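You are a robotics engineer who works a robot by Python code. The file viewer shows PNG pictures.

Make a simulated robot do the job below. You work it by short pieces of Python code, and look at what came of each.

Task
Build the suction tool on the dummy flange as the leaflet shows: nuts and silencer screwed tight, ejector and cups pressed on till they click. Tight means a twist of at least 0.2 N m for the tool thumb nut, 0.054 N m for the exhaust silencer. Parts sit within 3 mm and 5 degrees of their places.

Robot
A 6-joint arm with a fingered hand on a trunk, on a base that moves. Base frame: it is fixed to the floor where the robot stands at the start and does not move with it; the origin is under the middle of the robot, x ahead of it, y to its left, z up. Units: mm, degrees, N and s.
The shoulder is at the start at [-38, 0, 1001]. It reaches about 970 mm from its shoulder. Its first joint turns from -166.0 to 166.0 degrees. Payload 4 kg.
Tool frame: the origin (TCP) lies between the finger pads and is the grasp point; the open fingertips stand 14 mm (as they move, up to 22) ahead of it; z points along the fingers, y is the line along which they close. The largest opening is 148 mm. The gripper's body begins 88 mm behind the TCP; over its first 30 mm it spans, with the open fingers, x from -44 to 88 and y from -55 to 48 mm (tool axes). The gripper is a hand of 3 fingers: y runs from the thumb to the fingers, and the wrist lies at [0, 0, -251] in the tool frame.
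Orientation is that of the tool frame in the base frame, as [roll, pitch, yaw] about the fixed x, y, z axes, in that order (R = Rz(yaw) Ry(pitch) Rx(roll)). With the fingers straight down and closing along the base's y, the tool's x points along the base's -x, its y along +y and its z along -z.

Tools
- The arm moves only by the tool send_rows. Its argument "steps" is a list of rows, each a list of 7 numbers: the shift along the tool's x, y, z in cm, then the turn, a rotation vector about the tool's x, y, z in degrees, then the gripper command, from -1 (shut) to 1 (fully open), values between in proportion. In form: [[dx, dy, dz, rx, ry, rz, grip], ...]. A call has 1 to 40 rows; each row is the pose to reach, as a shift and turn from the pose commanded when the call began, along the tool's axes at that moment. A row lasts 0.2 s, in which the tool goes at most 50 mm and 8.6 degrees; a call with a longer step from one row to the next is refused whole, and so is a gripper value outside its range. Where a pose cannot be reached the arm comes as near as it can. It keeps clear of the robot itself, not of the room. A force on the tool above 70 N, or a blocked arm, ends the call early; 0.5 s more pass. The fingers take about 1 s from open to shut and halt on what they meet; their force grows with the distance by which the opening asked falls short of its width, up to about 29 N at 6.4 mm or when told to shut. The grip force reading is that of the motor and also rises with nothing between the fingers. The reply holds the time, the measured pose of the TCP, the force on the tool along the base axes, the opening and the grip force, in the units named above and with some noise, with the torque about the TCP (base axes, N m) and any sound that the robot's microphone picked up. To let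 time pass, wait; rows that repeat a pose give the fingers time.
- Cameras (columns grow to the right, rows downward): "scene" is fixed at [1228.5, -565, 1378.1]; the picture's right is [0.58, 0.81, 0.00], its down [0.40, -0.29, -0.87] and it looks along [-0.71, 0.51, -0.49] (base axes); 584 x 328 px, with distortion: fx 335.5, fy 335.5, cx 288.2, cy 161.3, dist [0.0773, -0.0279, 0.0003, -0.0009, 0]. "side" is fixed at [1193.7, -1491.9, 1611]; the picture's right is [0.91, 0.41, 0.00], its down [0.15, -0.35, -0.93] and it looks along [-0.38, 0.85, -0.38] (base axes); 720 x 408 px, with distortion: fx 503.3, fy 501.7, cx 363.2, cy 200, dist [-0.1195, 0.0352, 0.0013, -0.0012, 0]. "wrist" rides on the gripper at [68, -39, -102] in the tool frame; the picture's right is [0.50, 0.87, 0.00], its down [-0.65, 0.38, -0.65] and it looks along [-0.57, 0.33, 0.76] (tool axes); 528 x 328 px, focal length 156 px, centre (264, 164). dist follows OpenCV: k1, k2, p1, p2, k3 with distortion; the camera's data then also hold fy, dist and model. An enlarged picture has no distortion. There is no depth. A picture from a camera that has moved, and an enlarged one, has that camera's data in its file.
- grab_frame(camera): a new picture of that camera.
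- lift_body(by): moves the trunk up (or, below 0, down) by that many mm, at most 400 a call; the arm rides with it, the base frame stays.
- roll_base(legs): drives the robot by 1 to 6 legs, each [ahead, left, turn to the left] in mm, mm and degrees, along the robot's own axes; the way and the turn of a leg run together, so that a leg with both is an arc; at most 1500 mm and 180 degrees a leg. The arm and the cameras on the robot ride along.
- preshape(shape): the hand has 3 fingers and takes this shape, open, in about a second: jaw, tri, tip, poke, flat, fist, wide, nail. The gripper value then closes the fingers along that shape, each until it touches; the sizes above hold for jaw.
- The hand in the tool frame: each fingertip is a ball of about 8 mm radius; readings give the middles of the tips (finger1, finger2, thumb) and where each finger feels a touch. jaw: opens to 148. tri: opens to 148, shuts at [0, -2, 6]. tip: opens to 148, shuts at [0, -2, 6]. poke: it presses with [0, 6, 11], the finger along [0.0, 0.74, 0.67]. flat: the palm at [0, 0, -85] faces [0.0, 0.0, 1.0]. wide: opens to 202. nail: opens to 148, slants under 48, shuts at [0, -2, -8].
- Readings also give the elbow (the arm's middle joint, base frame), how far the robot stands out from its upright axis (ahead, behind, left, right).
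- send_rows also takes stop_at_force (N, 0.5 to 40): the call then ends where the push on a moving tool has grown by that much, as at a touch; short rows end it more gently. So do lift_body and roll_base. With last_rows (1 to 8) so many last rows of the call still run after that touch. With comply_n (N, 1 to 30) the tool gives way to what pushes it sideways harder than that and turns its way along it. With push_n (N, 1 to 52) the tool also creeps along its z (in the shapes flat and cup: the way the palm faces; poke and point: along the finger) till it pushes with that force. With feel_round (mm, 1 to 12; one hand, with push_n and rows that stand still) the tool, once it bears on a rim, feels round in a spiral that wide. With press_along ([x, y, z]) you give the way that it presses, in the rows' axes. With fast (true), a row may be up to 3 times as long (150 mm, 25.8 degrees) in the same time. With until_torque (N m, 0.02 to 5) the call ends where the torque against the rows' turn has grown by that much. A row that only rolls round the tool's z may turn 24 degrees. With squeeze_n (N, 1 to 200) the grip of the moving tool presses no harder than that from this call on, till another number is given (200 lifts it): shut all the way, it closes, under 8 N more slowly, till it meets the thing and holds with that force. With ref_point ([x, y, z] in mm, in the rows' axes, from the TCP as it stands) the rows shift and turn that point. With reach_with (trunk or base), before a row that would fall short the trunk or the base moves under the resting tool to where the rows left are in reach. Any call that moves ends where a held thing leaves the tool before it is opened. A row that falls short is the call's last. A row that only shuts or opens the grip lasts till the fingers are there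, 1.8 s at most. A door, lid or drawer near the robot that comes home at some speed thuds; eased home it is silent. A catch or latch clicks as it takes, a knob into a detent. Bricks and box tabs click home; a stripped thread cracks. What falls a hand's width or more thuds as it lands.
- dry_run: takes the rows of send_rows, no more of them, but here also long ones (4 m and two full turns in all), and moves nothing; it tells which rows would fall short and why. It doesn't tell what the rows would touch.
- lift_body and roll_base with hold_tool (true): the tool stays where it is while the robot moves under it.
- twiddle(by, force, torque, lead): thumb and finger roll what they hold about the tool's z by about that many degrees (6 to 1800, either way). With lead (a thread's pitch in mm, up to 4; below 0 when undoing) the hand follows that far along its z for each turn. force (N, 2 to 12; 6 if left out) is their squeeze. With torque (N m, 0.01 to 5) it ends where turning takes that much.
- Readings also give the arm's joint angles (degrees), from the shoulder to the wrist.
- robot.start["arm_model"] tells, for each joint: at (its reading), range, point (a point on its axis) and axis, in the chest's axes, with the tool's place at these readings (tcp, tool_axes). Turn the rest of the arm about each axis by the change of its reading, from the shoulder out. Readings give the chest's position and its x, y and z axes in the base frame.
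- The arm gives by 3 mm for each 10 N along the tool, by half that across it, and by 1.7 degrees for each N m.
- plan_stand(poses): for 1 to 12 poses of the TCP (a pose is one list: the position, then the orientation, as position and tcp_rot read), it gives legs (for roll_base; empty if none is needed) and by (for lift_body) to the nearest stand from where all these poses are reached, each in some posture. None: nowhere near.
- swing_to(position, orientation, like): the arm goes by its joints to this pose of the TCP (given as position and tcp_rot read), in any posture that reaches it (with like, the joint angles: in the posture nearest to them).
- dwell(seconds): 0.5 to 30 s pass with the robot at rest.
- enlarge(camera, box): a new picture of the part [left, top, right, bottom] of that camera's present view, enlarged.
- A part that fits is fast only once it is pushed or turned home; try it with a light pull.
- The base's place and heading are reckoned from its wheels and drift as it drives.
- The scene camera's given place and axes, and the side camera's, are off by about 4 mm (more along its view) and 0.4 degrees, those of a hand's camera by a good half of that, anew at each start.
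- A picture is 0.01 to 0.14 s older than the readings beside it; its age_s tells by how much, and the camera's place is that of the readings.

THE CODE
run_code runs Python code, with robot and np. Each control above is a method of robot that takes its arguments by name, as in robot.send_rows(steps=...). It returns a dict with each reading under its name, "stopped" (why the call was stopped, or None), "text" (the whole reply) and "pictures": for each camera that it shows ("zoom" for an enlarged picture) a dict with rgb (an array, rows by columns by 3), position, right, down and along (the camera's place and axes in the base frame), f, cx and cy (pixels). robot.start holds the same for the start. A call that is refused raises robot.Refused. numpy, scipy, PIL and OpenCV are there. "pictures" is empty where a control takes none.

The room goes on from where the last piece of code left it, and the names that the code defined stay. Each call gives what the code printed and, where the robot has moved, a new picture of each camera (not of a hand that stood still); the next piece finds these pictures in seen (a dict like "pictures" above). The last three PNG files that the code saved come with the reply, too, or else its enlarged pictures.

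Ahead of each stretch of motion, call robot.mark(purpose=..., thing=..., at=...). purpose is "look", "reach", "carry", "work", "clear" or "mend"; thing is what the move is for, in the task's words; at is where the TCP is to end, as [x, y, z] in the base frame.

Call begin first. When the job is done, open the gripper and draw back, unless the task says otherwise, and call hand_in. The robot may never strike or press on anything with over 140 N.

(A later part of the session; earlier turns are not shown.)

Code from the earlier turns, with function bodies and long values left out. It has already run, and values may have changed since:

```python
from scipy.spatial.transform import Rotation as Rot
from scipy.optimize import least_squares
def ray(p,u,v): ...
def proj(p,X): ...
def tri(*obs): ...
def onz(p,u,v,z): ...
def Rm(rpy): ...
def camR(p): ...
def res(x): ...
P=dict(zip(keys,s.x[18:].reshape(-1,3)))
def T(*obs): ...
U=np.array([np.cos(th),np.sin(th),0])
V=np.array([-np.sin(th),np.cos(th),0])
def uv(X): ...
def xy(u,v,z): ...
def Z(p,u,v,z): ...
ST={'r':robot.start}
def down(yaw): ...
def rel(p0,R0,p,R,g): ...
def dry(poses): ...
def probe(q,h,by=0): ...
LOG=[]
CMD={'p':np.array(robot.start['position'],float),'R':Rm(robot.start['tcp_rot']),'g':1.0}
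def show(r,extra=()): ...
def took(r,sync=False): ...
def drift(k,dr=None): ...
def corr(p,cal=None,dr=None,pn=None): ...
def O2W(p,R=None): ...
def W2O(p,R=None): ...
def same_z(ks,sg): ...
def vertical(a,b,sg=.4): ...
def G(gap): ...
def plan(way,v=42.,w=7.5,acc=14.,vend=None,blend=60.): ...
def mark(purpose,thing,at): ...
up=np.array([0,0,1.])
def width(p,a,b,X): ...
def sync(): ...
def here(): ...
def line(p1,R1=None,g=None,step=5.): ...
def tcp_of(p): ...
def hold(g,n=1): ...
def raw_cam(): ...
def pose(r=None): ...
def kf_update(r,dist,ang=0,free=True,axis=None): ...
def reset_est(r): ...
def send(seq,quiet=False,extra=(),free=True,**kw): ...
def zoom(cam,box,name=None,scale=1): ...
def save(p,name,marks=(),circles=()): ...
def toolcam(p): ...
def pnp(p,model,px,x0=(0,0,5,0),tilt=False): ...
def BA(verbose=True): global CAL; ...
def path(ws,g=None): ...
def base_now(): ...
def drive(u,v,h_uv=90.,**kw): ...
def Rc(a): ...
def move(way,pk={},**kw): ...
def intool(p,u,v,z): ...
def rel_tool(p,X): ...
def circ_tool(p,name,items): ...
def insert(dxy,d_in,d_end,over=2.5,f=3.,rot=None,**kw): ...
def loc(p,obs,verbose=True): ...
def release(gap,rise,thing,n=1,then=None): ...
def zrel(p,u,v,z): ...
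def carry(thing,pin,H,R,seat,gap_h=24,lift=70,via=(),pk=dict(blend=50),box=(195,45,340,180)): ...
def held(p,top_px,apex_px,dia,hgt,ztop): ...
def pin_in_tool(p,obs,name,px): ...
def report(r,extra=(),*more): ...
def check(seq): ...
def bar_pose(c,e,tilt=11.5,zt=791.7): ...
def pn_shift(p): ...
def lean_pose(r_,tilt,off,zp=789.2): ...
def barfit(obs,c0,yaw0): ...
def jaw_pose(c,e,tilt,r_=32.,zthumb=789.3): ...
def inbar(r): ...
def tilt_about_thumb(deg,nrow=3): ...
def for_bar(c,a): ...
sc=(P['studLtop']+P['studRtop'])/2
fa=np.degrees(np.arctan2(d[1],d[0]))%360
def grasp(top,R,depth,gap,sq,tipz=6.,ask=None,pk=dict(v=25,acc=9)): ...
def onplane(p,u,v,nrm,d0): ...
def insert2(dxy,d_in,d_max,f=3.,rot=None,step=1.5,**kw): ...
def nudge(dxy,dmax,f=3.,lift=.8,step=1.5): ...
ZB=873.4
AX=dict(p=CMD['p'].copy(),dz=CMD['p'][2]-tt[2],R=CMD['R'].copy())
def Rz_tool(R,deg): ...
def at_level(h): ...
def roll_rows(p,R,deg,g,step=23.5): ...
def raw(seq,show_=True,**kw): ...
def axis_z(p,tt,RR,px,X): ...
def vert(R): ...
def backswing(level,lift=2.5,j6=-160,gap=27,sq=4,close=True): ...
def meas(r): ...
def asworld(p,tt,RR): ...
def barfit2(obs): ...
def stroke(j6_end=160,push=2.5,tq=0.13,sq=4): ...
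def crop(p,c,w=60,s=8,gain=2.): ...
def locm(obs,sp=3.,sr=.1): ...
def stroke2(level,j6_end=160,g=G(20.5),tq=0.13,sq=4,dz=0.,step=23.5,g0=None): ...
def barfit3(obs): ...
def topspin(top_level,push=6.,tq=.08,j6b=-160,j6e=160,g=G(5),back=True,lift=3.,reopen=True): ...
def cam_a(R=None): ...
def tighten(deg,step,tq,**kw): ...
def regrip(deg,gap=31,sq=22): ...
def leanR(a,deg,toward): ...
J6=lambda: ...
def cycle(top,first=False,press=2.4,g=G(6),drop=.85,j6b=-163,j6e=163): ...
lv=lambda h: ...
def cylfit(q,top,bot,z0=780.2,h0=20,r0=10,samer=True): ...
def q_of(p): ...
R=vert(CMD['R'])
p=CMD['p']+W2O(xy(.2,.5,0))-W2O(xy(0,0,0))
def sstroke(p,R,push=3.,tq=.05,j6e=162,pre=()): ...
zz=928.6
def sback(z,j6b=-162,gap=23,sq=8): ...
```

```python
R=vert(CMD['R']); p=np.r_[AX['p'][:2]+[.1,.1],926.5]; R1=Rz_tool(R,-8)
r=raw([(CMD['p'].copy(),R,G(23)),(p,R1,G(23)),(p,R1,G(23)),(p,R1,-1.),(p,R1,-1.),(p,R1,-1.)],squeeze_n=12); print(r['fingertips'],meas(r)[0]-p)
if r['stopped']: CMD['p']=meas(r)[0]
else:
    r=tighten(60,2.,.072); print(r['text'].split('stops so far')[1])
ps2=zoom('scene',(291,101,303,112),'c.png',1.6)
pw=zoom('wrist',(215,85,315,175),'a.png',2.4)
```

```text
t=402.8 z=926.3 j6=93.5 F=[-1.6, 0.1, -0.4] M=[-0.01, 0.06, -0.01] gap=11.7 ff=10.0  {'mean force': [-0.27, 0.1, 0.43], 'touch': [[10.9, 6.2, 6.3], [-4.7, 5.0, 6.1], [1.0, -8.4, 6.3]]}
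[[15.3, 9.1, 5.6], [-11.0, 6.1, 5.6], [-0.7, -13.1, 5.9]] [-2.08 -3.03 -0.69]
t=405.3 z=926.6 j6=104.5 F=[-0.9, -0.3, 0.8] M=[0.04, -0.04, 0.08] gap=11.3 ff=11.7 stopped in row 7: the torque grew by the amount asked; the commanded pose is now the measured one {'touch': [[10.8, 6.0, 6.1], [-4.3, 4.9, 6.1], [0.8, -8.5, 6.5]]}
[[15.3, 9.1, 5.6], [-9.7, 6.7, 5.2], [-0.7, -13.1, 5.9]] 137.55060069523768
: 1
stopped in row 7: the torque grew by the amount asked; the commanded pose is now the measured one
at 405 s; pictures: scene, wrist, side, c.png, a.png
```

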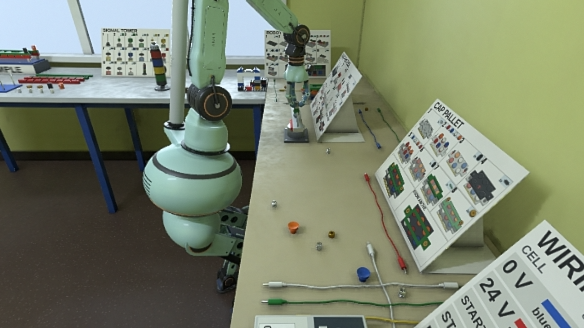

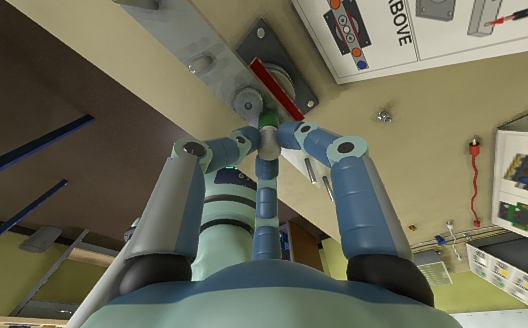

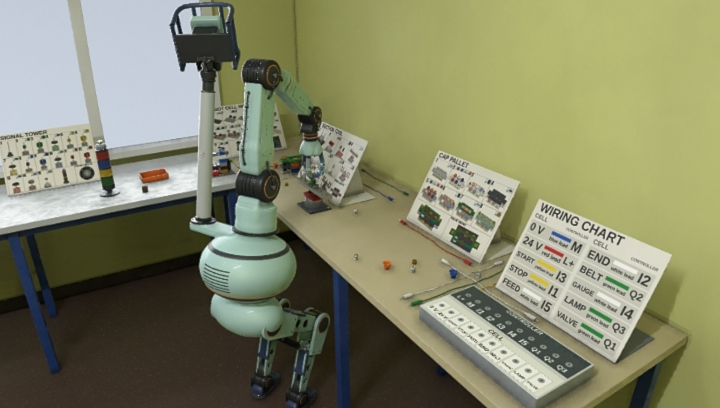

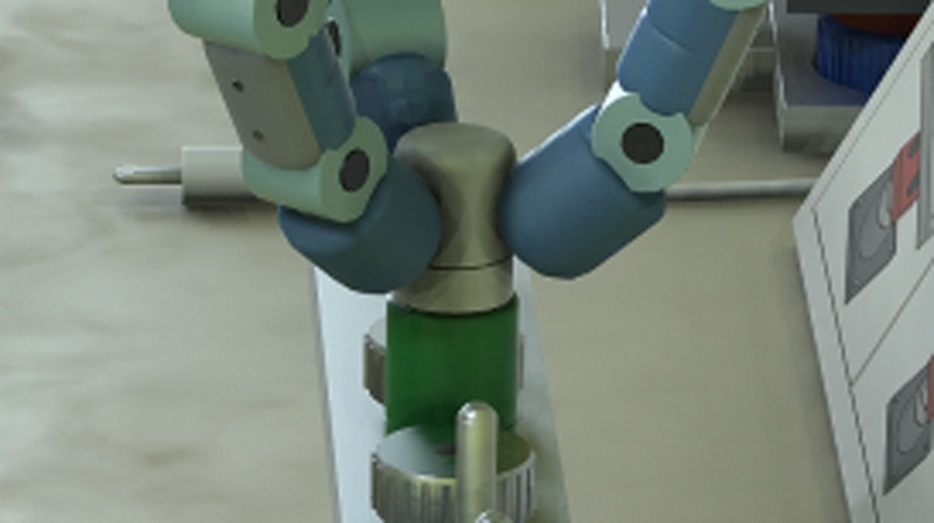

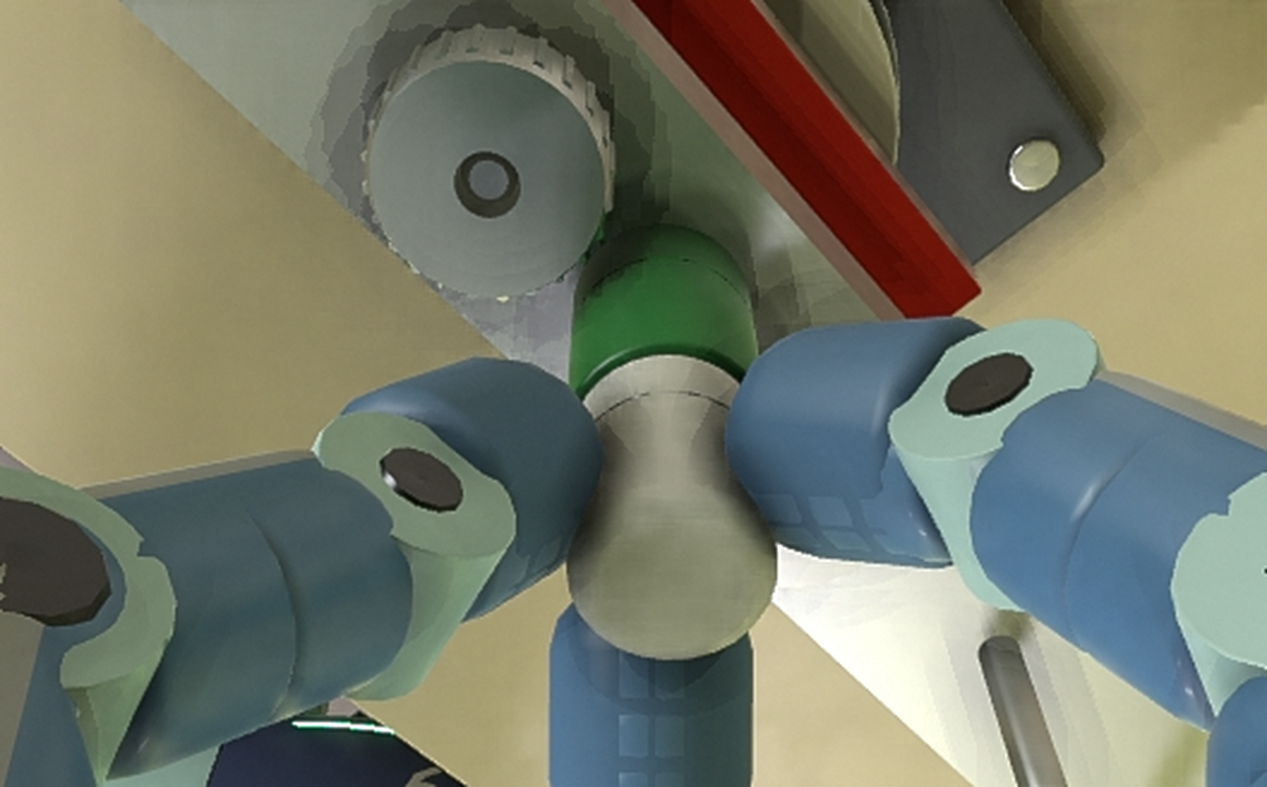

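```python
Ms=[ST['r']['moment'][2]]
for i in range(4):
    r=took(robot.dwell(seconds=.5)); Ms.append(r['moment'][2]); print(r['time_s'],r['moment'],r['mean force'],r['fingertips'])
print(np.mean(Ms))
```

```text
405.8 [0.05, -0.01, 0.03] [-0.53, -0.4, -0.06] [[15.3, 9.1, 5.6], [-9.7, 6.7, 5.2], [-0.7, -13.1, 5.9]]
406.3 [0.0, -0.01, 0.06] [-0.31, -0.03, -0.08] [[15.3, 9.1, 5.6], [-9.7, 6.7, 5.2], [-0.7, -13.1, 5.9]]
406.8 [0.02, 0.01, 0.03] [-0.22, 0.36, 0.19] [[15.3, 9.1, 5.6], [-9.7, 6.7, 5.2], [-0.7, -13.1, 5.9]]
407.3 [0.03, -0.02, 0.01] [-0.48, 0.73, 0.29] [[15.3, 9.1, 5.6], [-10.1, 5.3, 5.8], [-0.7, -13.1, 5.9]]
0.041999999999999996
at 407 s; pictures: scene, wrist, side
```

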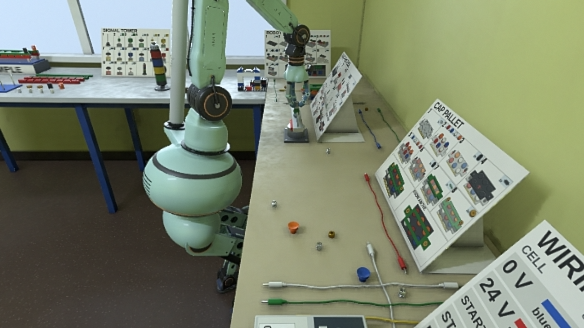

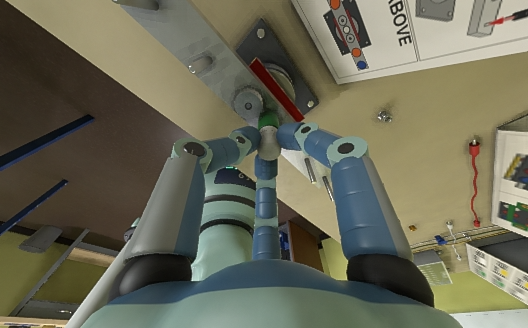

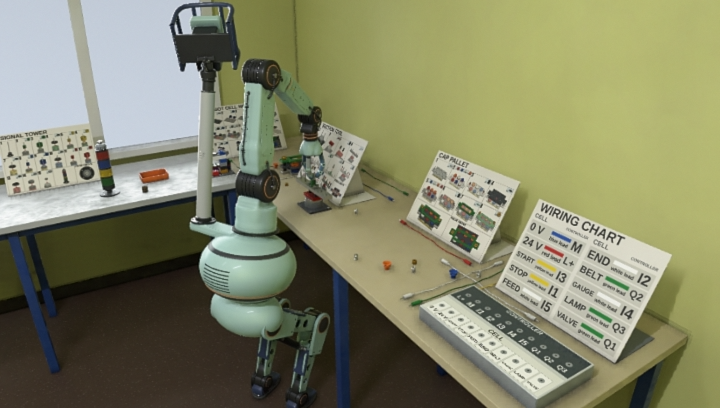

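```python
p,R=CMD['p'].copy(),CMD['R'].copy()
r=tighten(56,2.,.052); print(r['text'].split('stops so far')[1])
Ms=[r['moment'][2]]
for i in range(2):
    r=took(robot.dwell(seconds=.5)); Ms.append(r['moment'][2]); print(r['time_s'],r['moment'],r['mean force'],r['fingertips'])
print(np.mean(Ms))
```

```text
t=412.9 z=925.6 j6=132.0 F=[-0.9, 1.8, 1.0] M=[-0.01, -0.01, 0.07] gap=11.7 ff=11.4 stopped in row 15: the torque grew by the amount asked; the commanded pose is now the measured one {'touch': [[10.1, 5.6, 5.5], [-6.2, 4.0, 6.1], [1.3, -7.7, 6.1]]}
[[15.3, 9.1, 5.6], [-11.2, 6.0, 5.9], [-0.7, -13.1, 5.9]] 110.15848021693137
: 1
stopped in row 15: the torque grew by the amount asked; the commanded pose is now the measured one
413.4 [0.03, 0.01, 0.04] [-0.61, 1.6, -0.13] [[15.3, 9.1, 5.6], [-11.2, 6.0, 5.9], [-0.7, -13.1, 5.9]]
413.9 [-0.03, 0.01, 0.04] [-0.66, 1.96, 0.23] [[15.3, 9.1, 5.6], [-11.2, 6.0, 5.9], [-0.7, -13.1, 5.9]]
0.05000000000000001
at 414 s; pictures: scene, wrist, side
```

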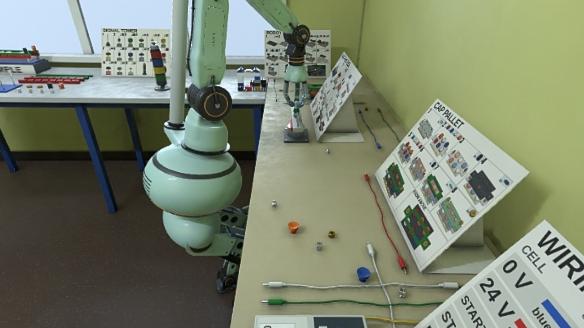

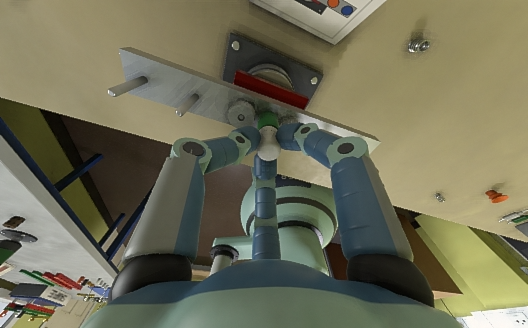

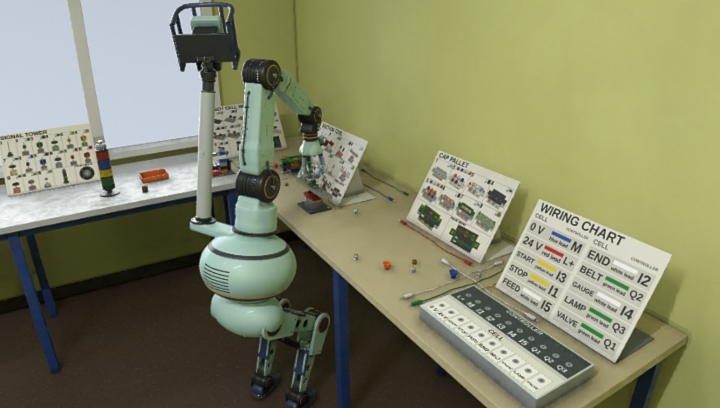

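```python
for i in range(3):
    r=tighten(7.5,2.5,.07)
    if r['stopped'] or r['moment'][2]>.105: break
```

```text
t=415.0 z=925.6 j6=139.3 F=[-0.3, 1.3, -0.1] M=[0.03, -0.01, 0.1] gap=11.9 ff=11.6  {'touch': [[11.8, 5.2, 5.9], [-6.5, 3.9, 6.1], [1.4, -7.9, 5.6]]}
[[14.8, 8.4, 5.9], [-10.7, 5.8, 6.2], [-0.7, -13.1, 5.9]] 102.65848021693137
t=416.1 z=925.7 j6=146.8 F=[-2.8, 2.3, -0.3] M=[0.0, 0.05, 0.12] gap=11.8 ff=11.8  {'touch': [[10.5, 6.5, 6.0], [-4.9, 3.6, 5.5], [0.6, -8.3, 6.3]]}
[[14.8, 8.4, 5.9], [-10.2, 7.5, 6.5], [-0.7, -13.1, 5.9]] 95.15848021693135
at 416 s; pictures: scene, wrist, side
```

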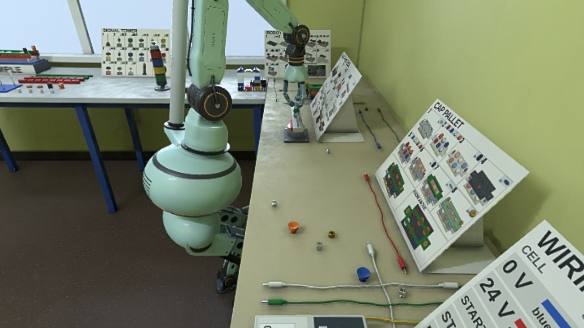

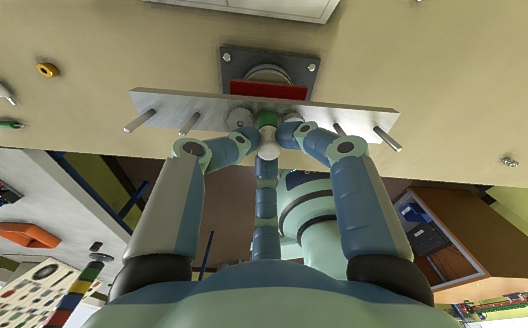

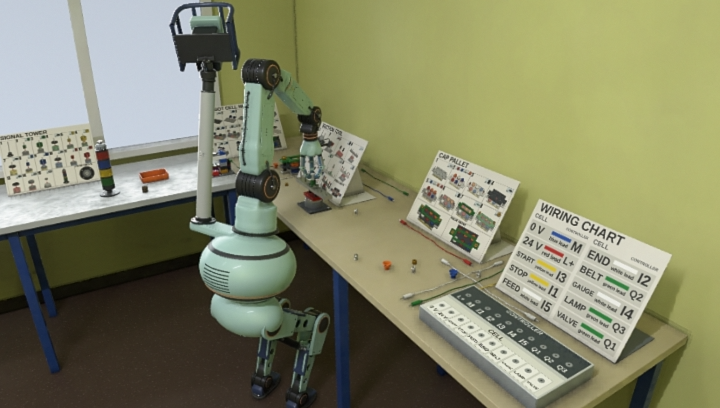

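```python
print([l.get('heard') for l in LOG[-12:]])
reset_est(ST['r'])
pl=zoom('wrist',(115,30,415,170),'a.png',2.4)
psc=zoom('scene',(280,105,312,145),'b.png',2.)
psd=zoom('side',(298,182,332,204),'c.png',1.6)
```

```text
[None, None, None, None, None, None, None, None, None, None, None, None]
at 416 s; pictures: a.png, b.png, c.png
```

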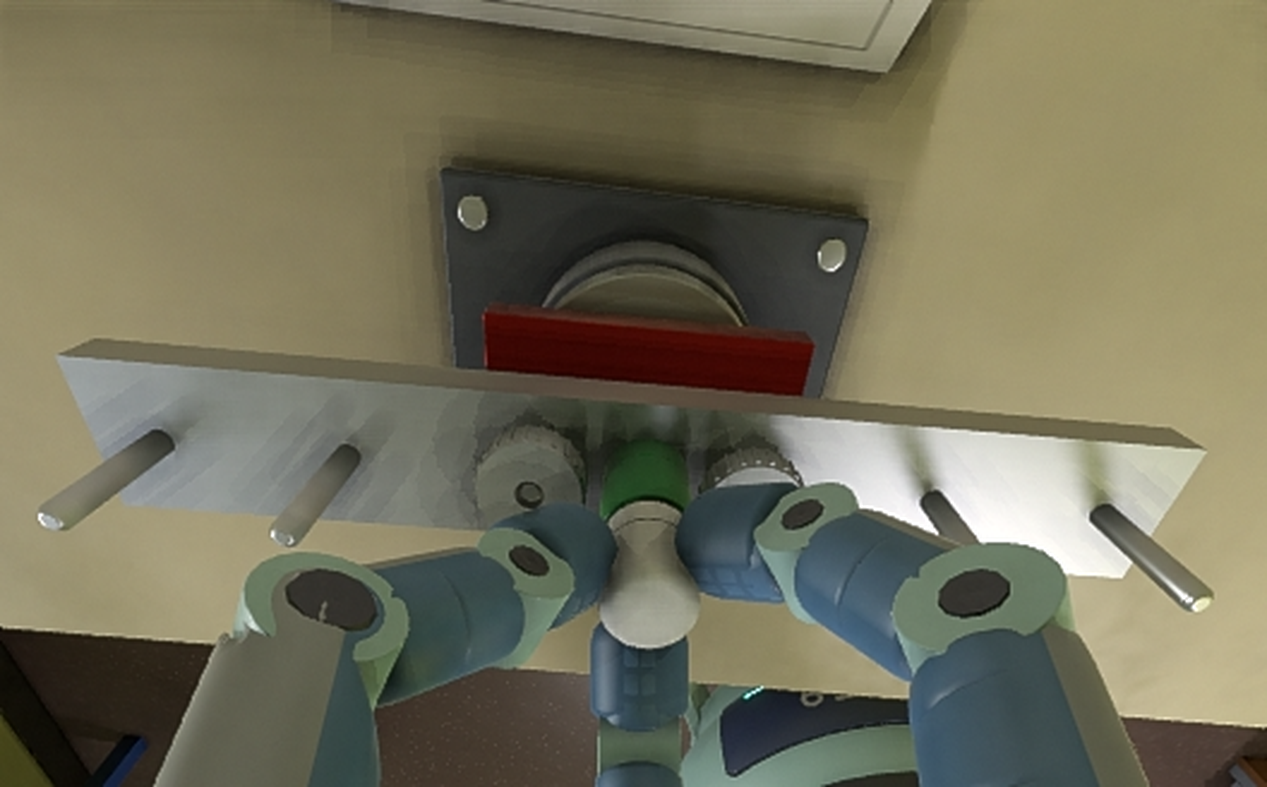

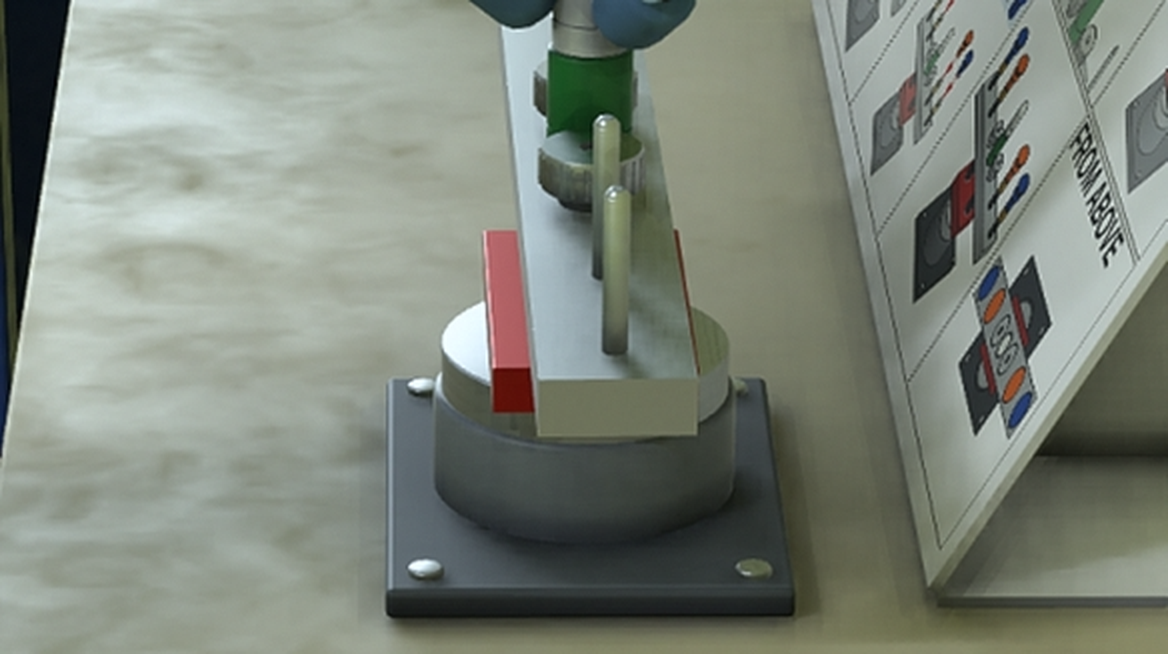

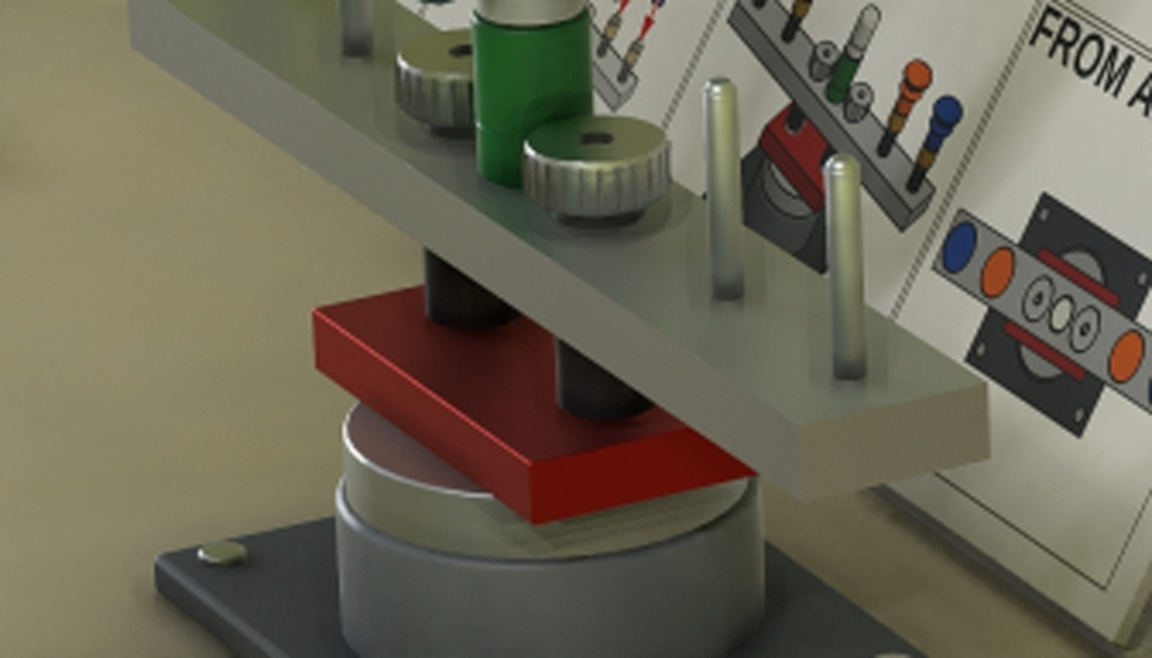

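```python
P['nutAtop']=P['studRtop']+up*1.5
OB=[(pl,{'boltFL':(472,212),'boltFR':(831,255),'studLtop':(529,491)},{'s4':(50,521),'s4b':(160,440),'s3':(285,539),'s3b':(347,457),'s1':(1201,604),'s1b':(1103,516),'s2b':(934,501),'cpR':(58,355),'cmR':(1207,449),'cpL':(127,503),'cmL':(1124,577)}),
    (psc,{'boltNR':(426,568),'boltFR':(754,567),'boltNL':(421,385)},{'s1':(617,190),'s2':(606,119),'s1b':(615,349),'cmL':(536,379),'cmR':(697,378)}),
    (psd,{'boltNL':(222,551),'nutAtop':(596,138)},{'s2':(720,82),'s1':(841,159),'s1b':(850,374),'s2b':(729,295),'s3b':(357,51),'cmL':(801,425),'cmR':(988,386)})]
def bm(k,x):
    hs,di,do,L_,W_=x[4:9]
    if k[0]=='s':
        xx={'1':-do,'2':-di,'3':di,'4':do}[k[1]]; q=np.array([xx,0,0 if k.endswith('b') else hs])
    else: q=np.array([L_*(1 if k[1]=='p' else -1),W_*(1 if k[2]=='L' else -1),0])
    return x[:3]+Rot.from_euler('z',x[3],degrees=True).apply(q)
def fbar(x):
    out=[x[9:12]/2,x[12:15]/[.15,.15,.4],x[15:19]/8]
    for i,(p,lm,bo) in enumerate(OB):
        if i==0: q0=dict(p); q0['pid']=-1; q=corr(q0,pn={-1:x[9:15]}); o=0
        else: q=corr(p); o=x[13+2*i:15+2*i]
        out+=[(proj(q,P[k])+o-c)/1.3 for k,c in lm.items()]+[(proj(q,bm(k,x))+o-c)/1.5 for k,c in bo.items()]
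    return np.concatenate(out)
s=least_squares(fbar,np.r_[sc[:2],ZB,145.1,38.1,71.5,115.3,131.2,18,np.zeros(10)]); x=s.x
print('centre',uv(x[:3]),'yaw vs studs',x[3]+34.6-fa,'dims',x[4:9],'corr',x[9:],'rms',np.sqrt(np.mean(s.fun**2)))
for k in('s1','s2','s3','s4'): P[k]=bm(k,x); P[k+'b']=bm(k+'b',x); print(k,uv(P[k]))
for k in('cpL','cpR','cmL','cmR'): P[k]=bm(k,x)
XB=x.copy()
```

```text
centre [ 58.62 284.8  873.56] yaw vs studs 1.0715628114691071 dims [ 39.04  72.23 116.21 131.89  17.9 ] corr [-0.4   0.73  0.4  -0.11 -0.04  0.04  0.87 -0.33  2.08  1.67] rms 0.745235315986863
s1 [174.81 286.39 912.59]
s2 [130.84 285.79 912.59]
s3 [-13.61 283.81 912.59]
s4 [-57.58 283.21 912.59]
at 416 s; pictures: none, as the robot has not moved
```

```python
r=release(26,26,'exhaust silencer')
p,R=here(); R150=Rc(150); s1=P['s1']
pp=np.r_[s1[:2],ZB+6+12]+V*(11.3+1.0-22.)   # finger 1 one mm short of the stem at gap 28
mark('mend','bar',pp)
r=move([(p+up*4+U*20,Rc(104),G(28)),(np.r_[s1[:2],946]-V*5,Rc(146),G(28)),(pp+V*2+up*12,R150,G(28)),(pp,R150,G(28))],pk=dict(blend=20,v=30),extra=('fingertips',))
r=send(hold(G(28),1))
psc=zoom('scene',(280,105,312,145),'b.png',2.)
pw=zoom('wrist',(215,85,315,175),'a.png',2.4)
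```

```text
t=418.0 uv=[ 56.69 282.49 951.62] rpy=[-179.14   -0.15   30.64] F=[-0.4, -0.7, -0.2] M=[-0.02, 0.05, -0.01] gap=26.1 ff=0.0 inn [-0.83 -0.77  0.4 ] [-0.   -0.01 -0.18] rows 4
t=420.9 uv=[175.35 275.87 891.95] rpy=[179.97   0.48  85.08] F=[-0.9, 0.4, 0.0] M=[0.01, 0.01, 0.01] gap=27.5 ff=0.1 inn [-0.05 -2.22  1.25] [-0.48  0.01 -0.32] rows 12
    fingertips : [[19.1, 10.2, 5.7], [-19.1, 10.6, 5.7], [-0.3, -22.4, 5.1]]
t=421.1 uv=[175.57 275.55 892.17] rpy=[179.97   0.48  85.05] F=[0.3, 0.0, 0.1] M=[0.01, 0.02, 0.01] gap=27.5 ff=0.1 inn [ 0.01 -1.24  0.69] [ 0.    0.   -0.06] rows 1
    mean force : [0.17, -0.32, -0.33]
at 421 s; pictures: scene, wrist, side, b.png, a.png
```

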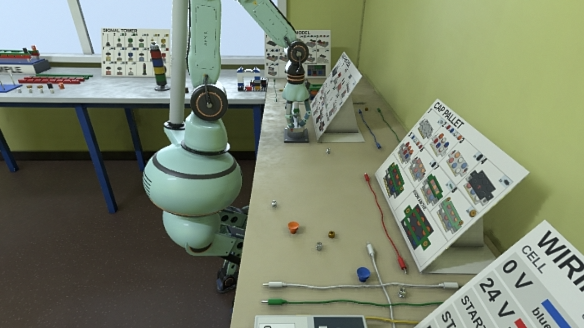

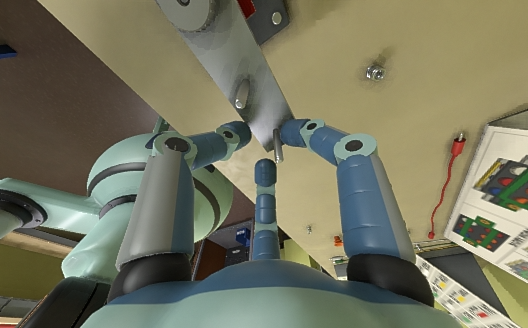

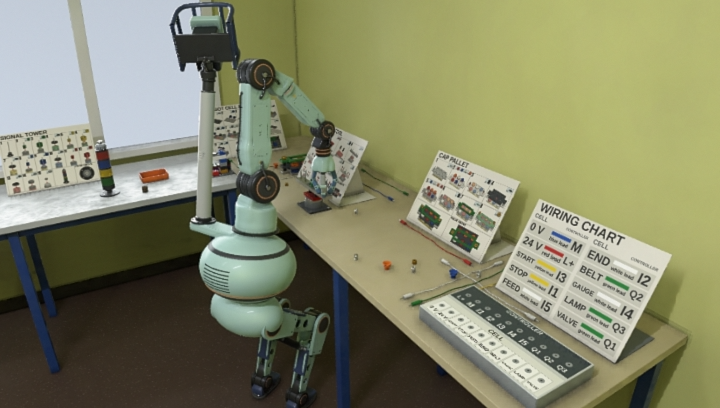

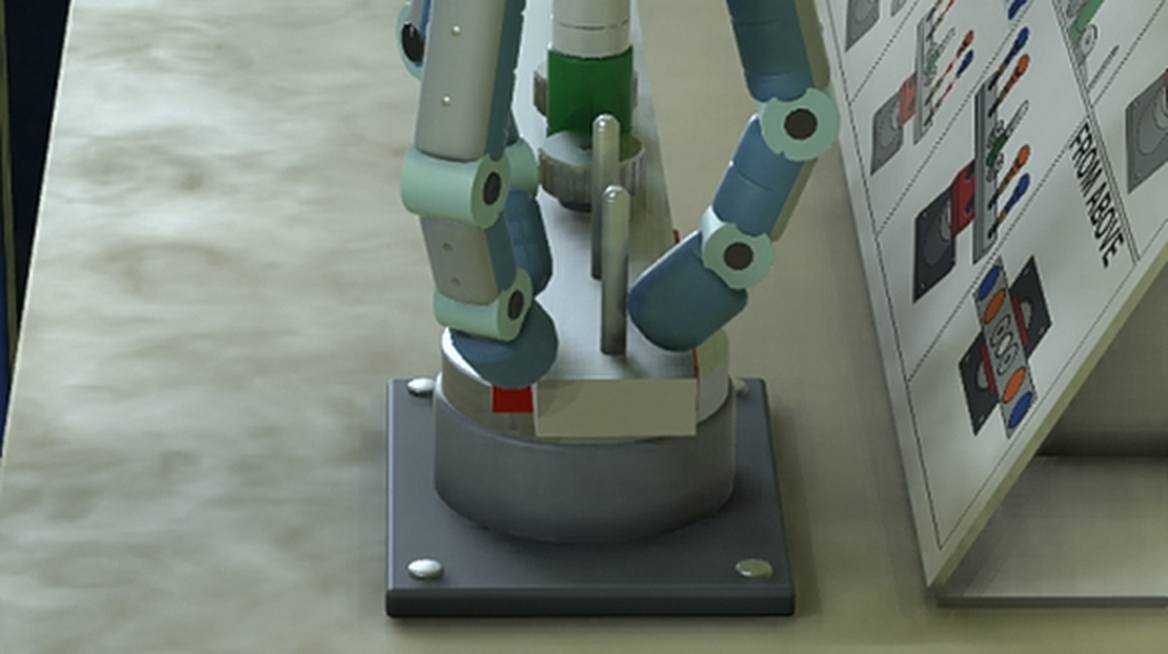

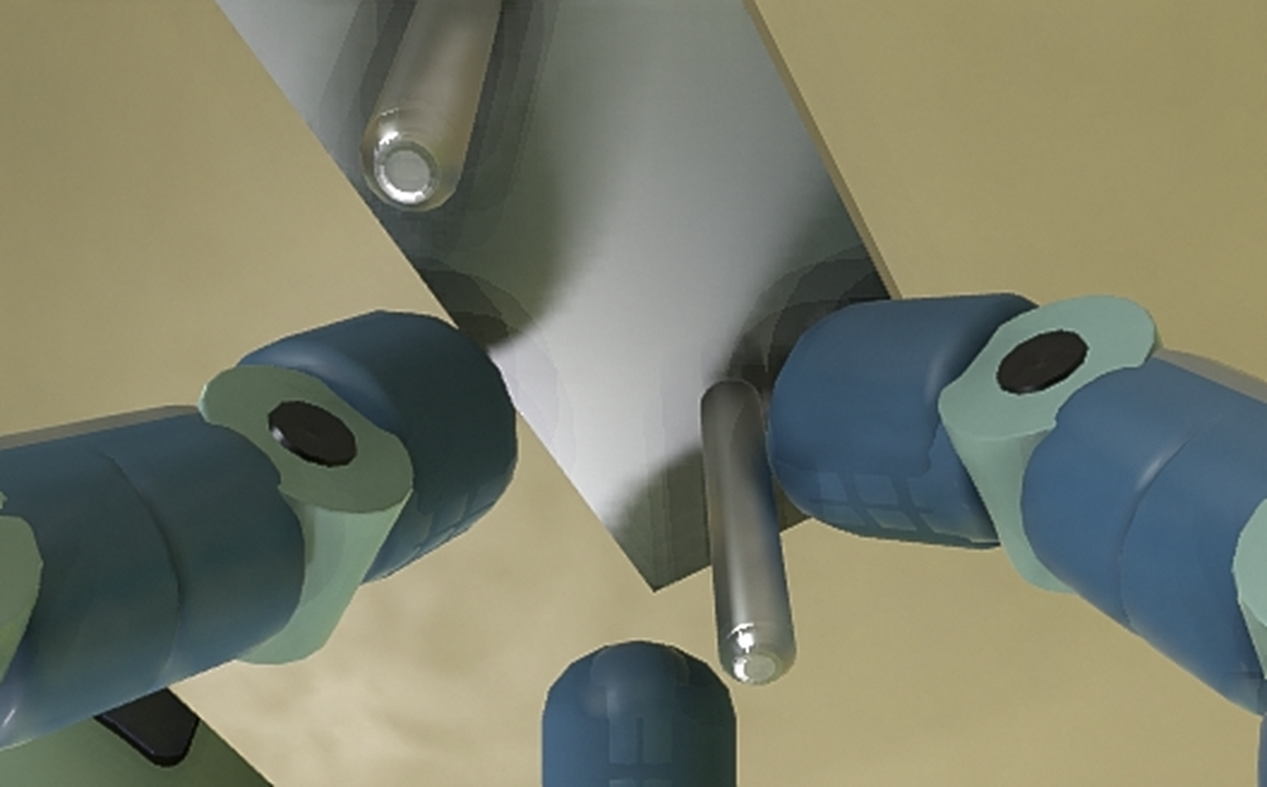

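```python
p,R=here()
r=send(line(p-V*4.5,step=1.5)+line(p-V*4.5,step=9),stop_at_force=10,extra=('fingertips',))
psc=zoom('scene',(280,105,312,145),'b.png',2.)
```

```text
t=422.3 uv=[175.69 270.98 892.29] rpy=[179.97   0.47  85.03] F=[0.8, 0.7, -0.1] M=[-0.02, 0.03, 0.02] gap=27.4 ff=0.0 inn [ 0.27 -0.49  0.47] [ 0.03 -0.01 -0.06] rows 5
    fingertips : [[19.1, 10.2, 5.7], [-19.1, 10.6, 5.7], [-0.3, -22.4, 5.1]]
at 422 s; pictures: scene, wrist, side, b.png
```

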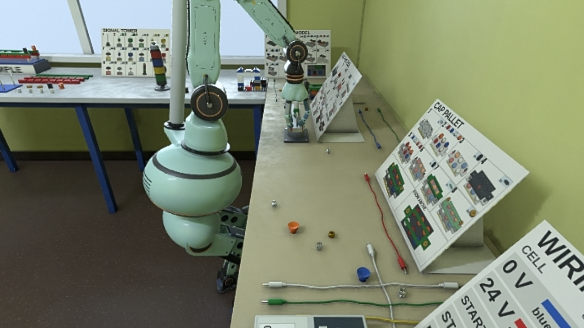

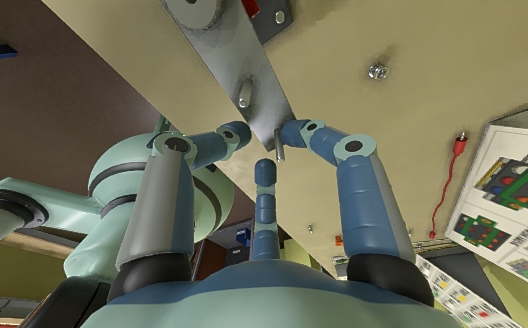

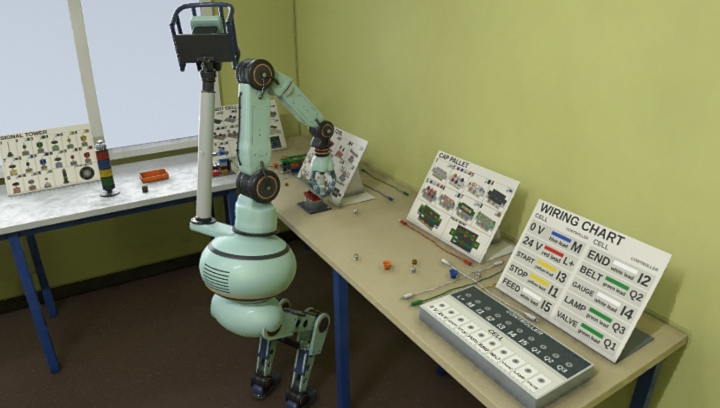

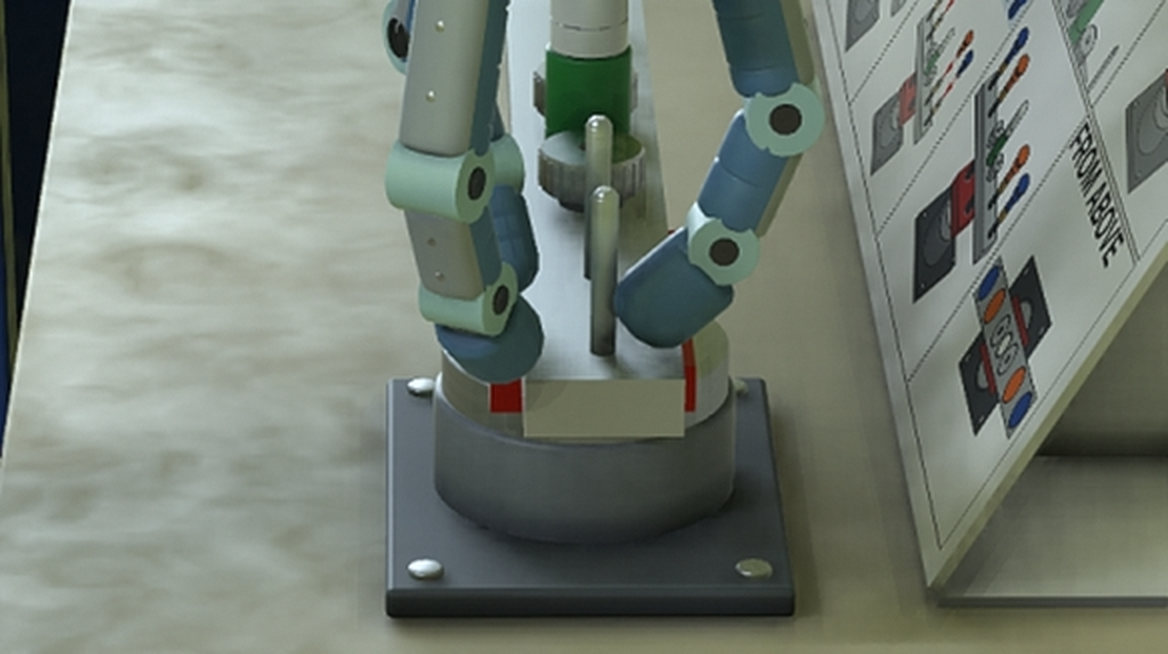

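```python
for k,dv in (('s1',-2.7),('s2',-1.75),('s3',1.1),('s4',2.0)):
    P[k]=P[k]+V*dv-U*.3; P[k+'b']=P[k+'b']+V*dv-U*.3
pw=zoom('wrist',(350,50,405,95),'a.png',1.6)
```

```text
at 422 s; pictures: a.png
```

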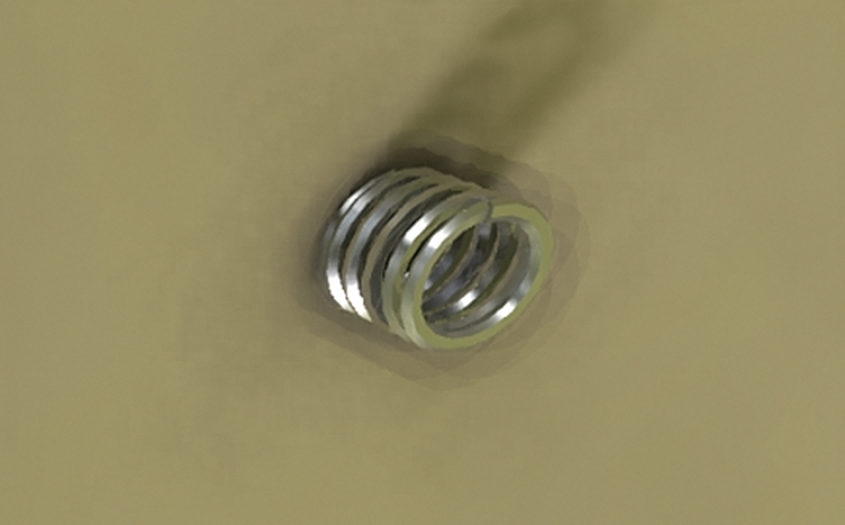

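```python
sp4=zrel(pw,479,276,797.2); print(uv(sp4))
ZBOX=(220,95,310,170)
def hover(thing,top,R,way,gap,zg,dz=22,pk=dict(blend=50)):
    gp=np.r_[top[:2],zg]; mark('reach',thing,gp)
    seq=plan(list(way)+[(gp+up*(dz+45),R,G(gap)),(gp+up*dz,R,G(gap))],**pk); seq+=[seq[-1]]
    c=check(seq); assert len(seq)<=40 and 'every row' in c,(len(seq),c)
    r=send(seq,extra=('joint angles',)); return zoom('wrist',ZBOX,'a.png',1.8)
p,R=here(); mark('clear','bar',p+up*45)
r=move([(p+V*7+up*6,R,G(28)),(p+V*8+up*42,R,G(28))],pk=dict(blend=10))
p,R=here()
pw=hover('spring',sp4,Rc(92),[(p+up*8+V*25+U*8,Rc(138),G(26)),(np.r_[sp4[:2],915]-V*15,Rc(100),G(24))],24,780.2+6+11.3)
```

```text
[210.18 400.27 797.2 ]
t=423.4 uv=[175.79 279.01 934.44] rpy=[179.97   0.44  85.02] F=[0.7, 0.0, -0.5] M=[0.01, -0.01, 0.03] gap=27.1 ff=0.0 inn [ 0.37 -0.15  0.63] [ 0.08 -0.   -0.02] rows 4
t=426.5 uv=[209.61 400.9  818.96] rpy=[-179.68   -0.16   27.4 ] F=[0.6, 0.6, 0.2] M=[-0.01, 0.02, 0.01] gap=24.4 ff=0.0 inn [-0.29  2.1  -1.35] [0.36 0.01 0.  ] rows 14
    joint angles : [25.7, 13.2, 0.0, 121.3, 8.7, 35.4, 114.3]
at 427 s; pictures: scene, wrist, side, a.png
```

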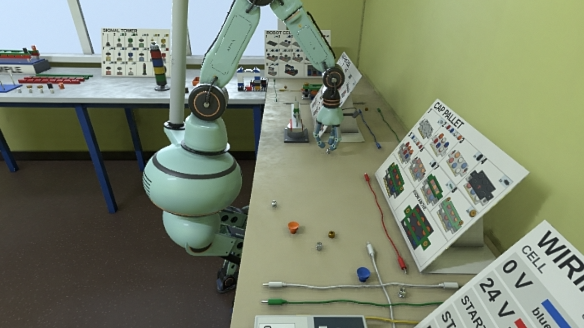

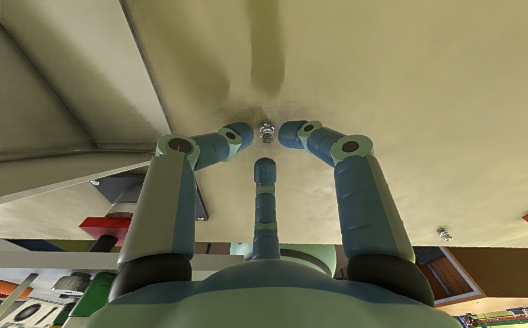

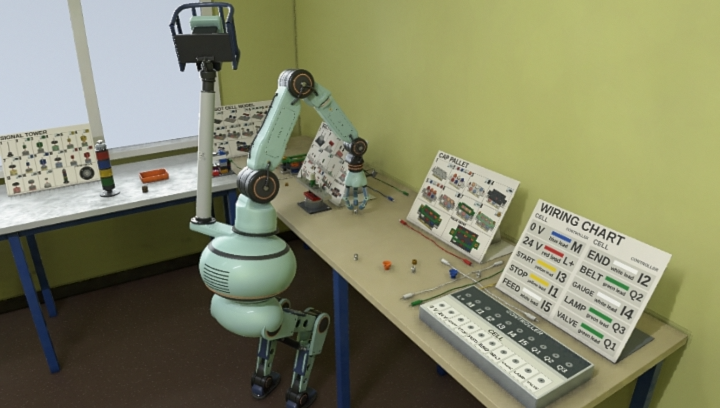

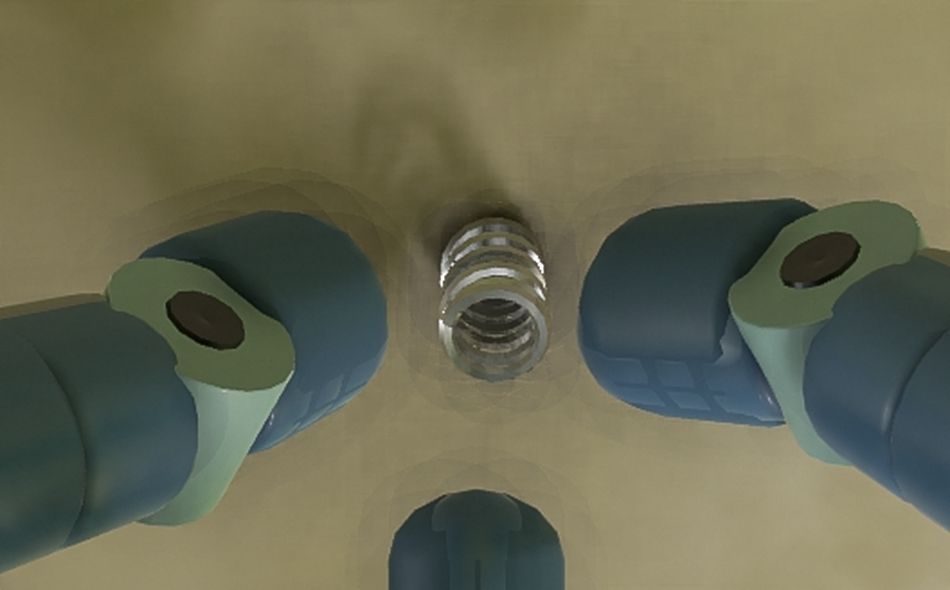

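```python
def take(top,R,level,gap,sq):
    r=grasp(top,R,top[2]-780.2-level,gap,sq); return here()[0][2]-780.2
def bring(thing,stem,H,R,way,seat,gap_h=18,pk=dict(blend=50)):
    tp=P[stem]+up*(H+gap_h); mark('carry',thing,np.r_[tp[:2],ZB+seat+H])
    seq=plan(list(way)+[(tp+up*22,R,None),(tp,R,None)],**pk); seq+=[seq[-1]]
    c=check(seq); assert len(seq)<=40 and 'every row' in c,(len(seq),c)
    r=send(seq,extra=('fingertips','joint angles')); return zoom('wrist',(220,80,310,170),'a.png',1.8)
c=zrel(pw,495,334,797.2); print(uv(c))
H=take(c,Rc(92),11.3,21,5); print(H)
assert 7<ST['r']['finger_gap']<16
p,R=here()
pw=bring('spring','s3',H,Rc(92),[(p+up*130,R,None),(xy(130,310,978),Rc(92),None)],0)
```

```text
[211.42 400.96 797.2 ]
t=428.9 uv=[211.35 401.08 797.7 ] rpy=[179.65   0.02  27.41] F=[0.7, 0.8, 0.5] M=[-0.04, 0.01, -0.02] gap=9.0 ff=5.5 inn [0.03 0.43 0.66] [-0.32 -0.15  0.01] rows 6
    mean force : [-0.31, 0.19, -0.17]
    fingertips : [[10.7, 6.4, 5.7], [-10.5, 6.0, 6.4], [-0.3, -12.0, 5.3]]
    touch : [[5.2, 4.2, 5.7], [-5.9, 4.1, 5.6], [0.2, -6.4, 5.9]]
17.500266028097826
t=432.3 uv=[-13.77 284.07 949.04] rpy=[179.99   0.19  27.37] F=[-0.1, -0.5, -0.6] M=[-0.03, -0.01, -0.02] gap=9.1 ff=5.1 inn [-0.62 -1.33  1.64] [-0.13  0.22 -0.04] rows 15
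    fingertips : [[10.7, 6.4, 5.7], [-10.9, 6.5, 6.4], [0.0, -10.8, 6.1]]
    touch : [[5.8, 3.6, 5.7], [-6.2, 4.5, 5.4], [-0.4, -6.2, 5.7]]
    joint angles : [-13.3, -3.6, 0.0, 117.4, -2.8, 55.4, 161.3]
at 432 s; pictures: scene, wrist, side, a.png
```

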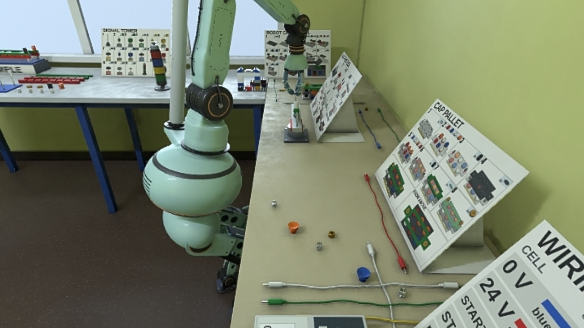

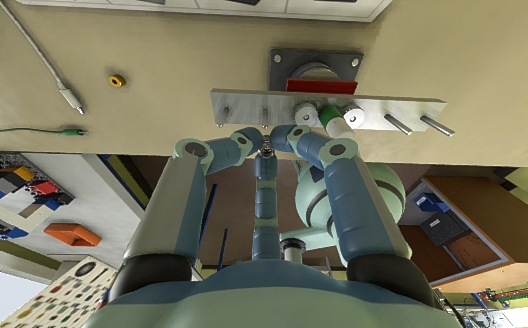

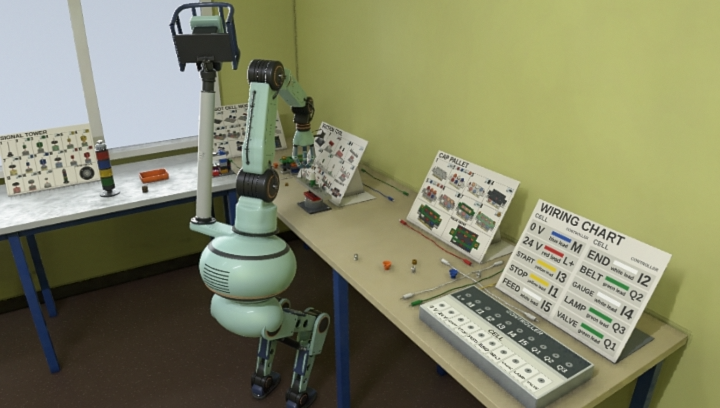

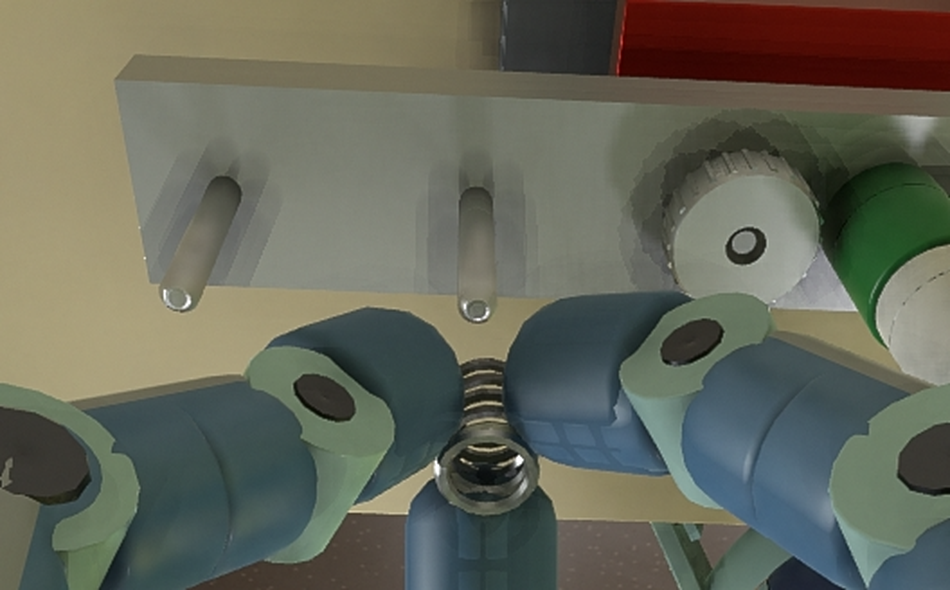

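```python
def pin_tool(p,top_px,base_px,L=39.,ztop=912.5):
    q=toolcam(p); t,R=O2W(*p['tcp']); dn=R.T@(-up); z0=t[2]-ztop; k=p['f']*p['s']/860
    def f(x): return np.r_[(proj(q,x)-top_px)/(1.*k),(proj(q,x+dn*L)-base_px)/(1.3*k),(x[2]-z0)/1.2]
    s=least_squares(f,np.r_[0,0,z0]); print('pin',s.x,'z est',round(z0,1),'res',s.fun.round(1),'world',uv(t+R@s.x)); return s.x
a=pin_tool(pw,(476,310),(476,203))
tt,bb=held(pw,(487,470),(484,358),13.1,17,.5)
```

```text
pin [ 1.79 -1.16 36.61] z est 36.5 res [ 0.4  0.1 -0.7 -0.1  0.1] world [-14.01 286.08 912.43]
held top [0.21 0.88 0.5 ] bottom [-0.72  1.21 17.5 ]
at 432 s; pictures: none, as the robot has not moved
```

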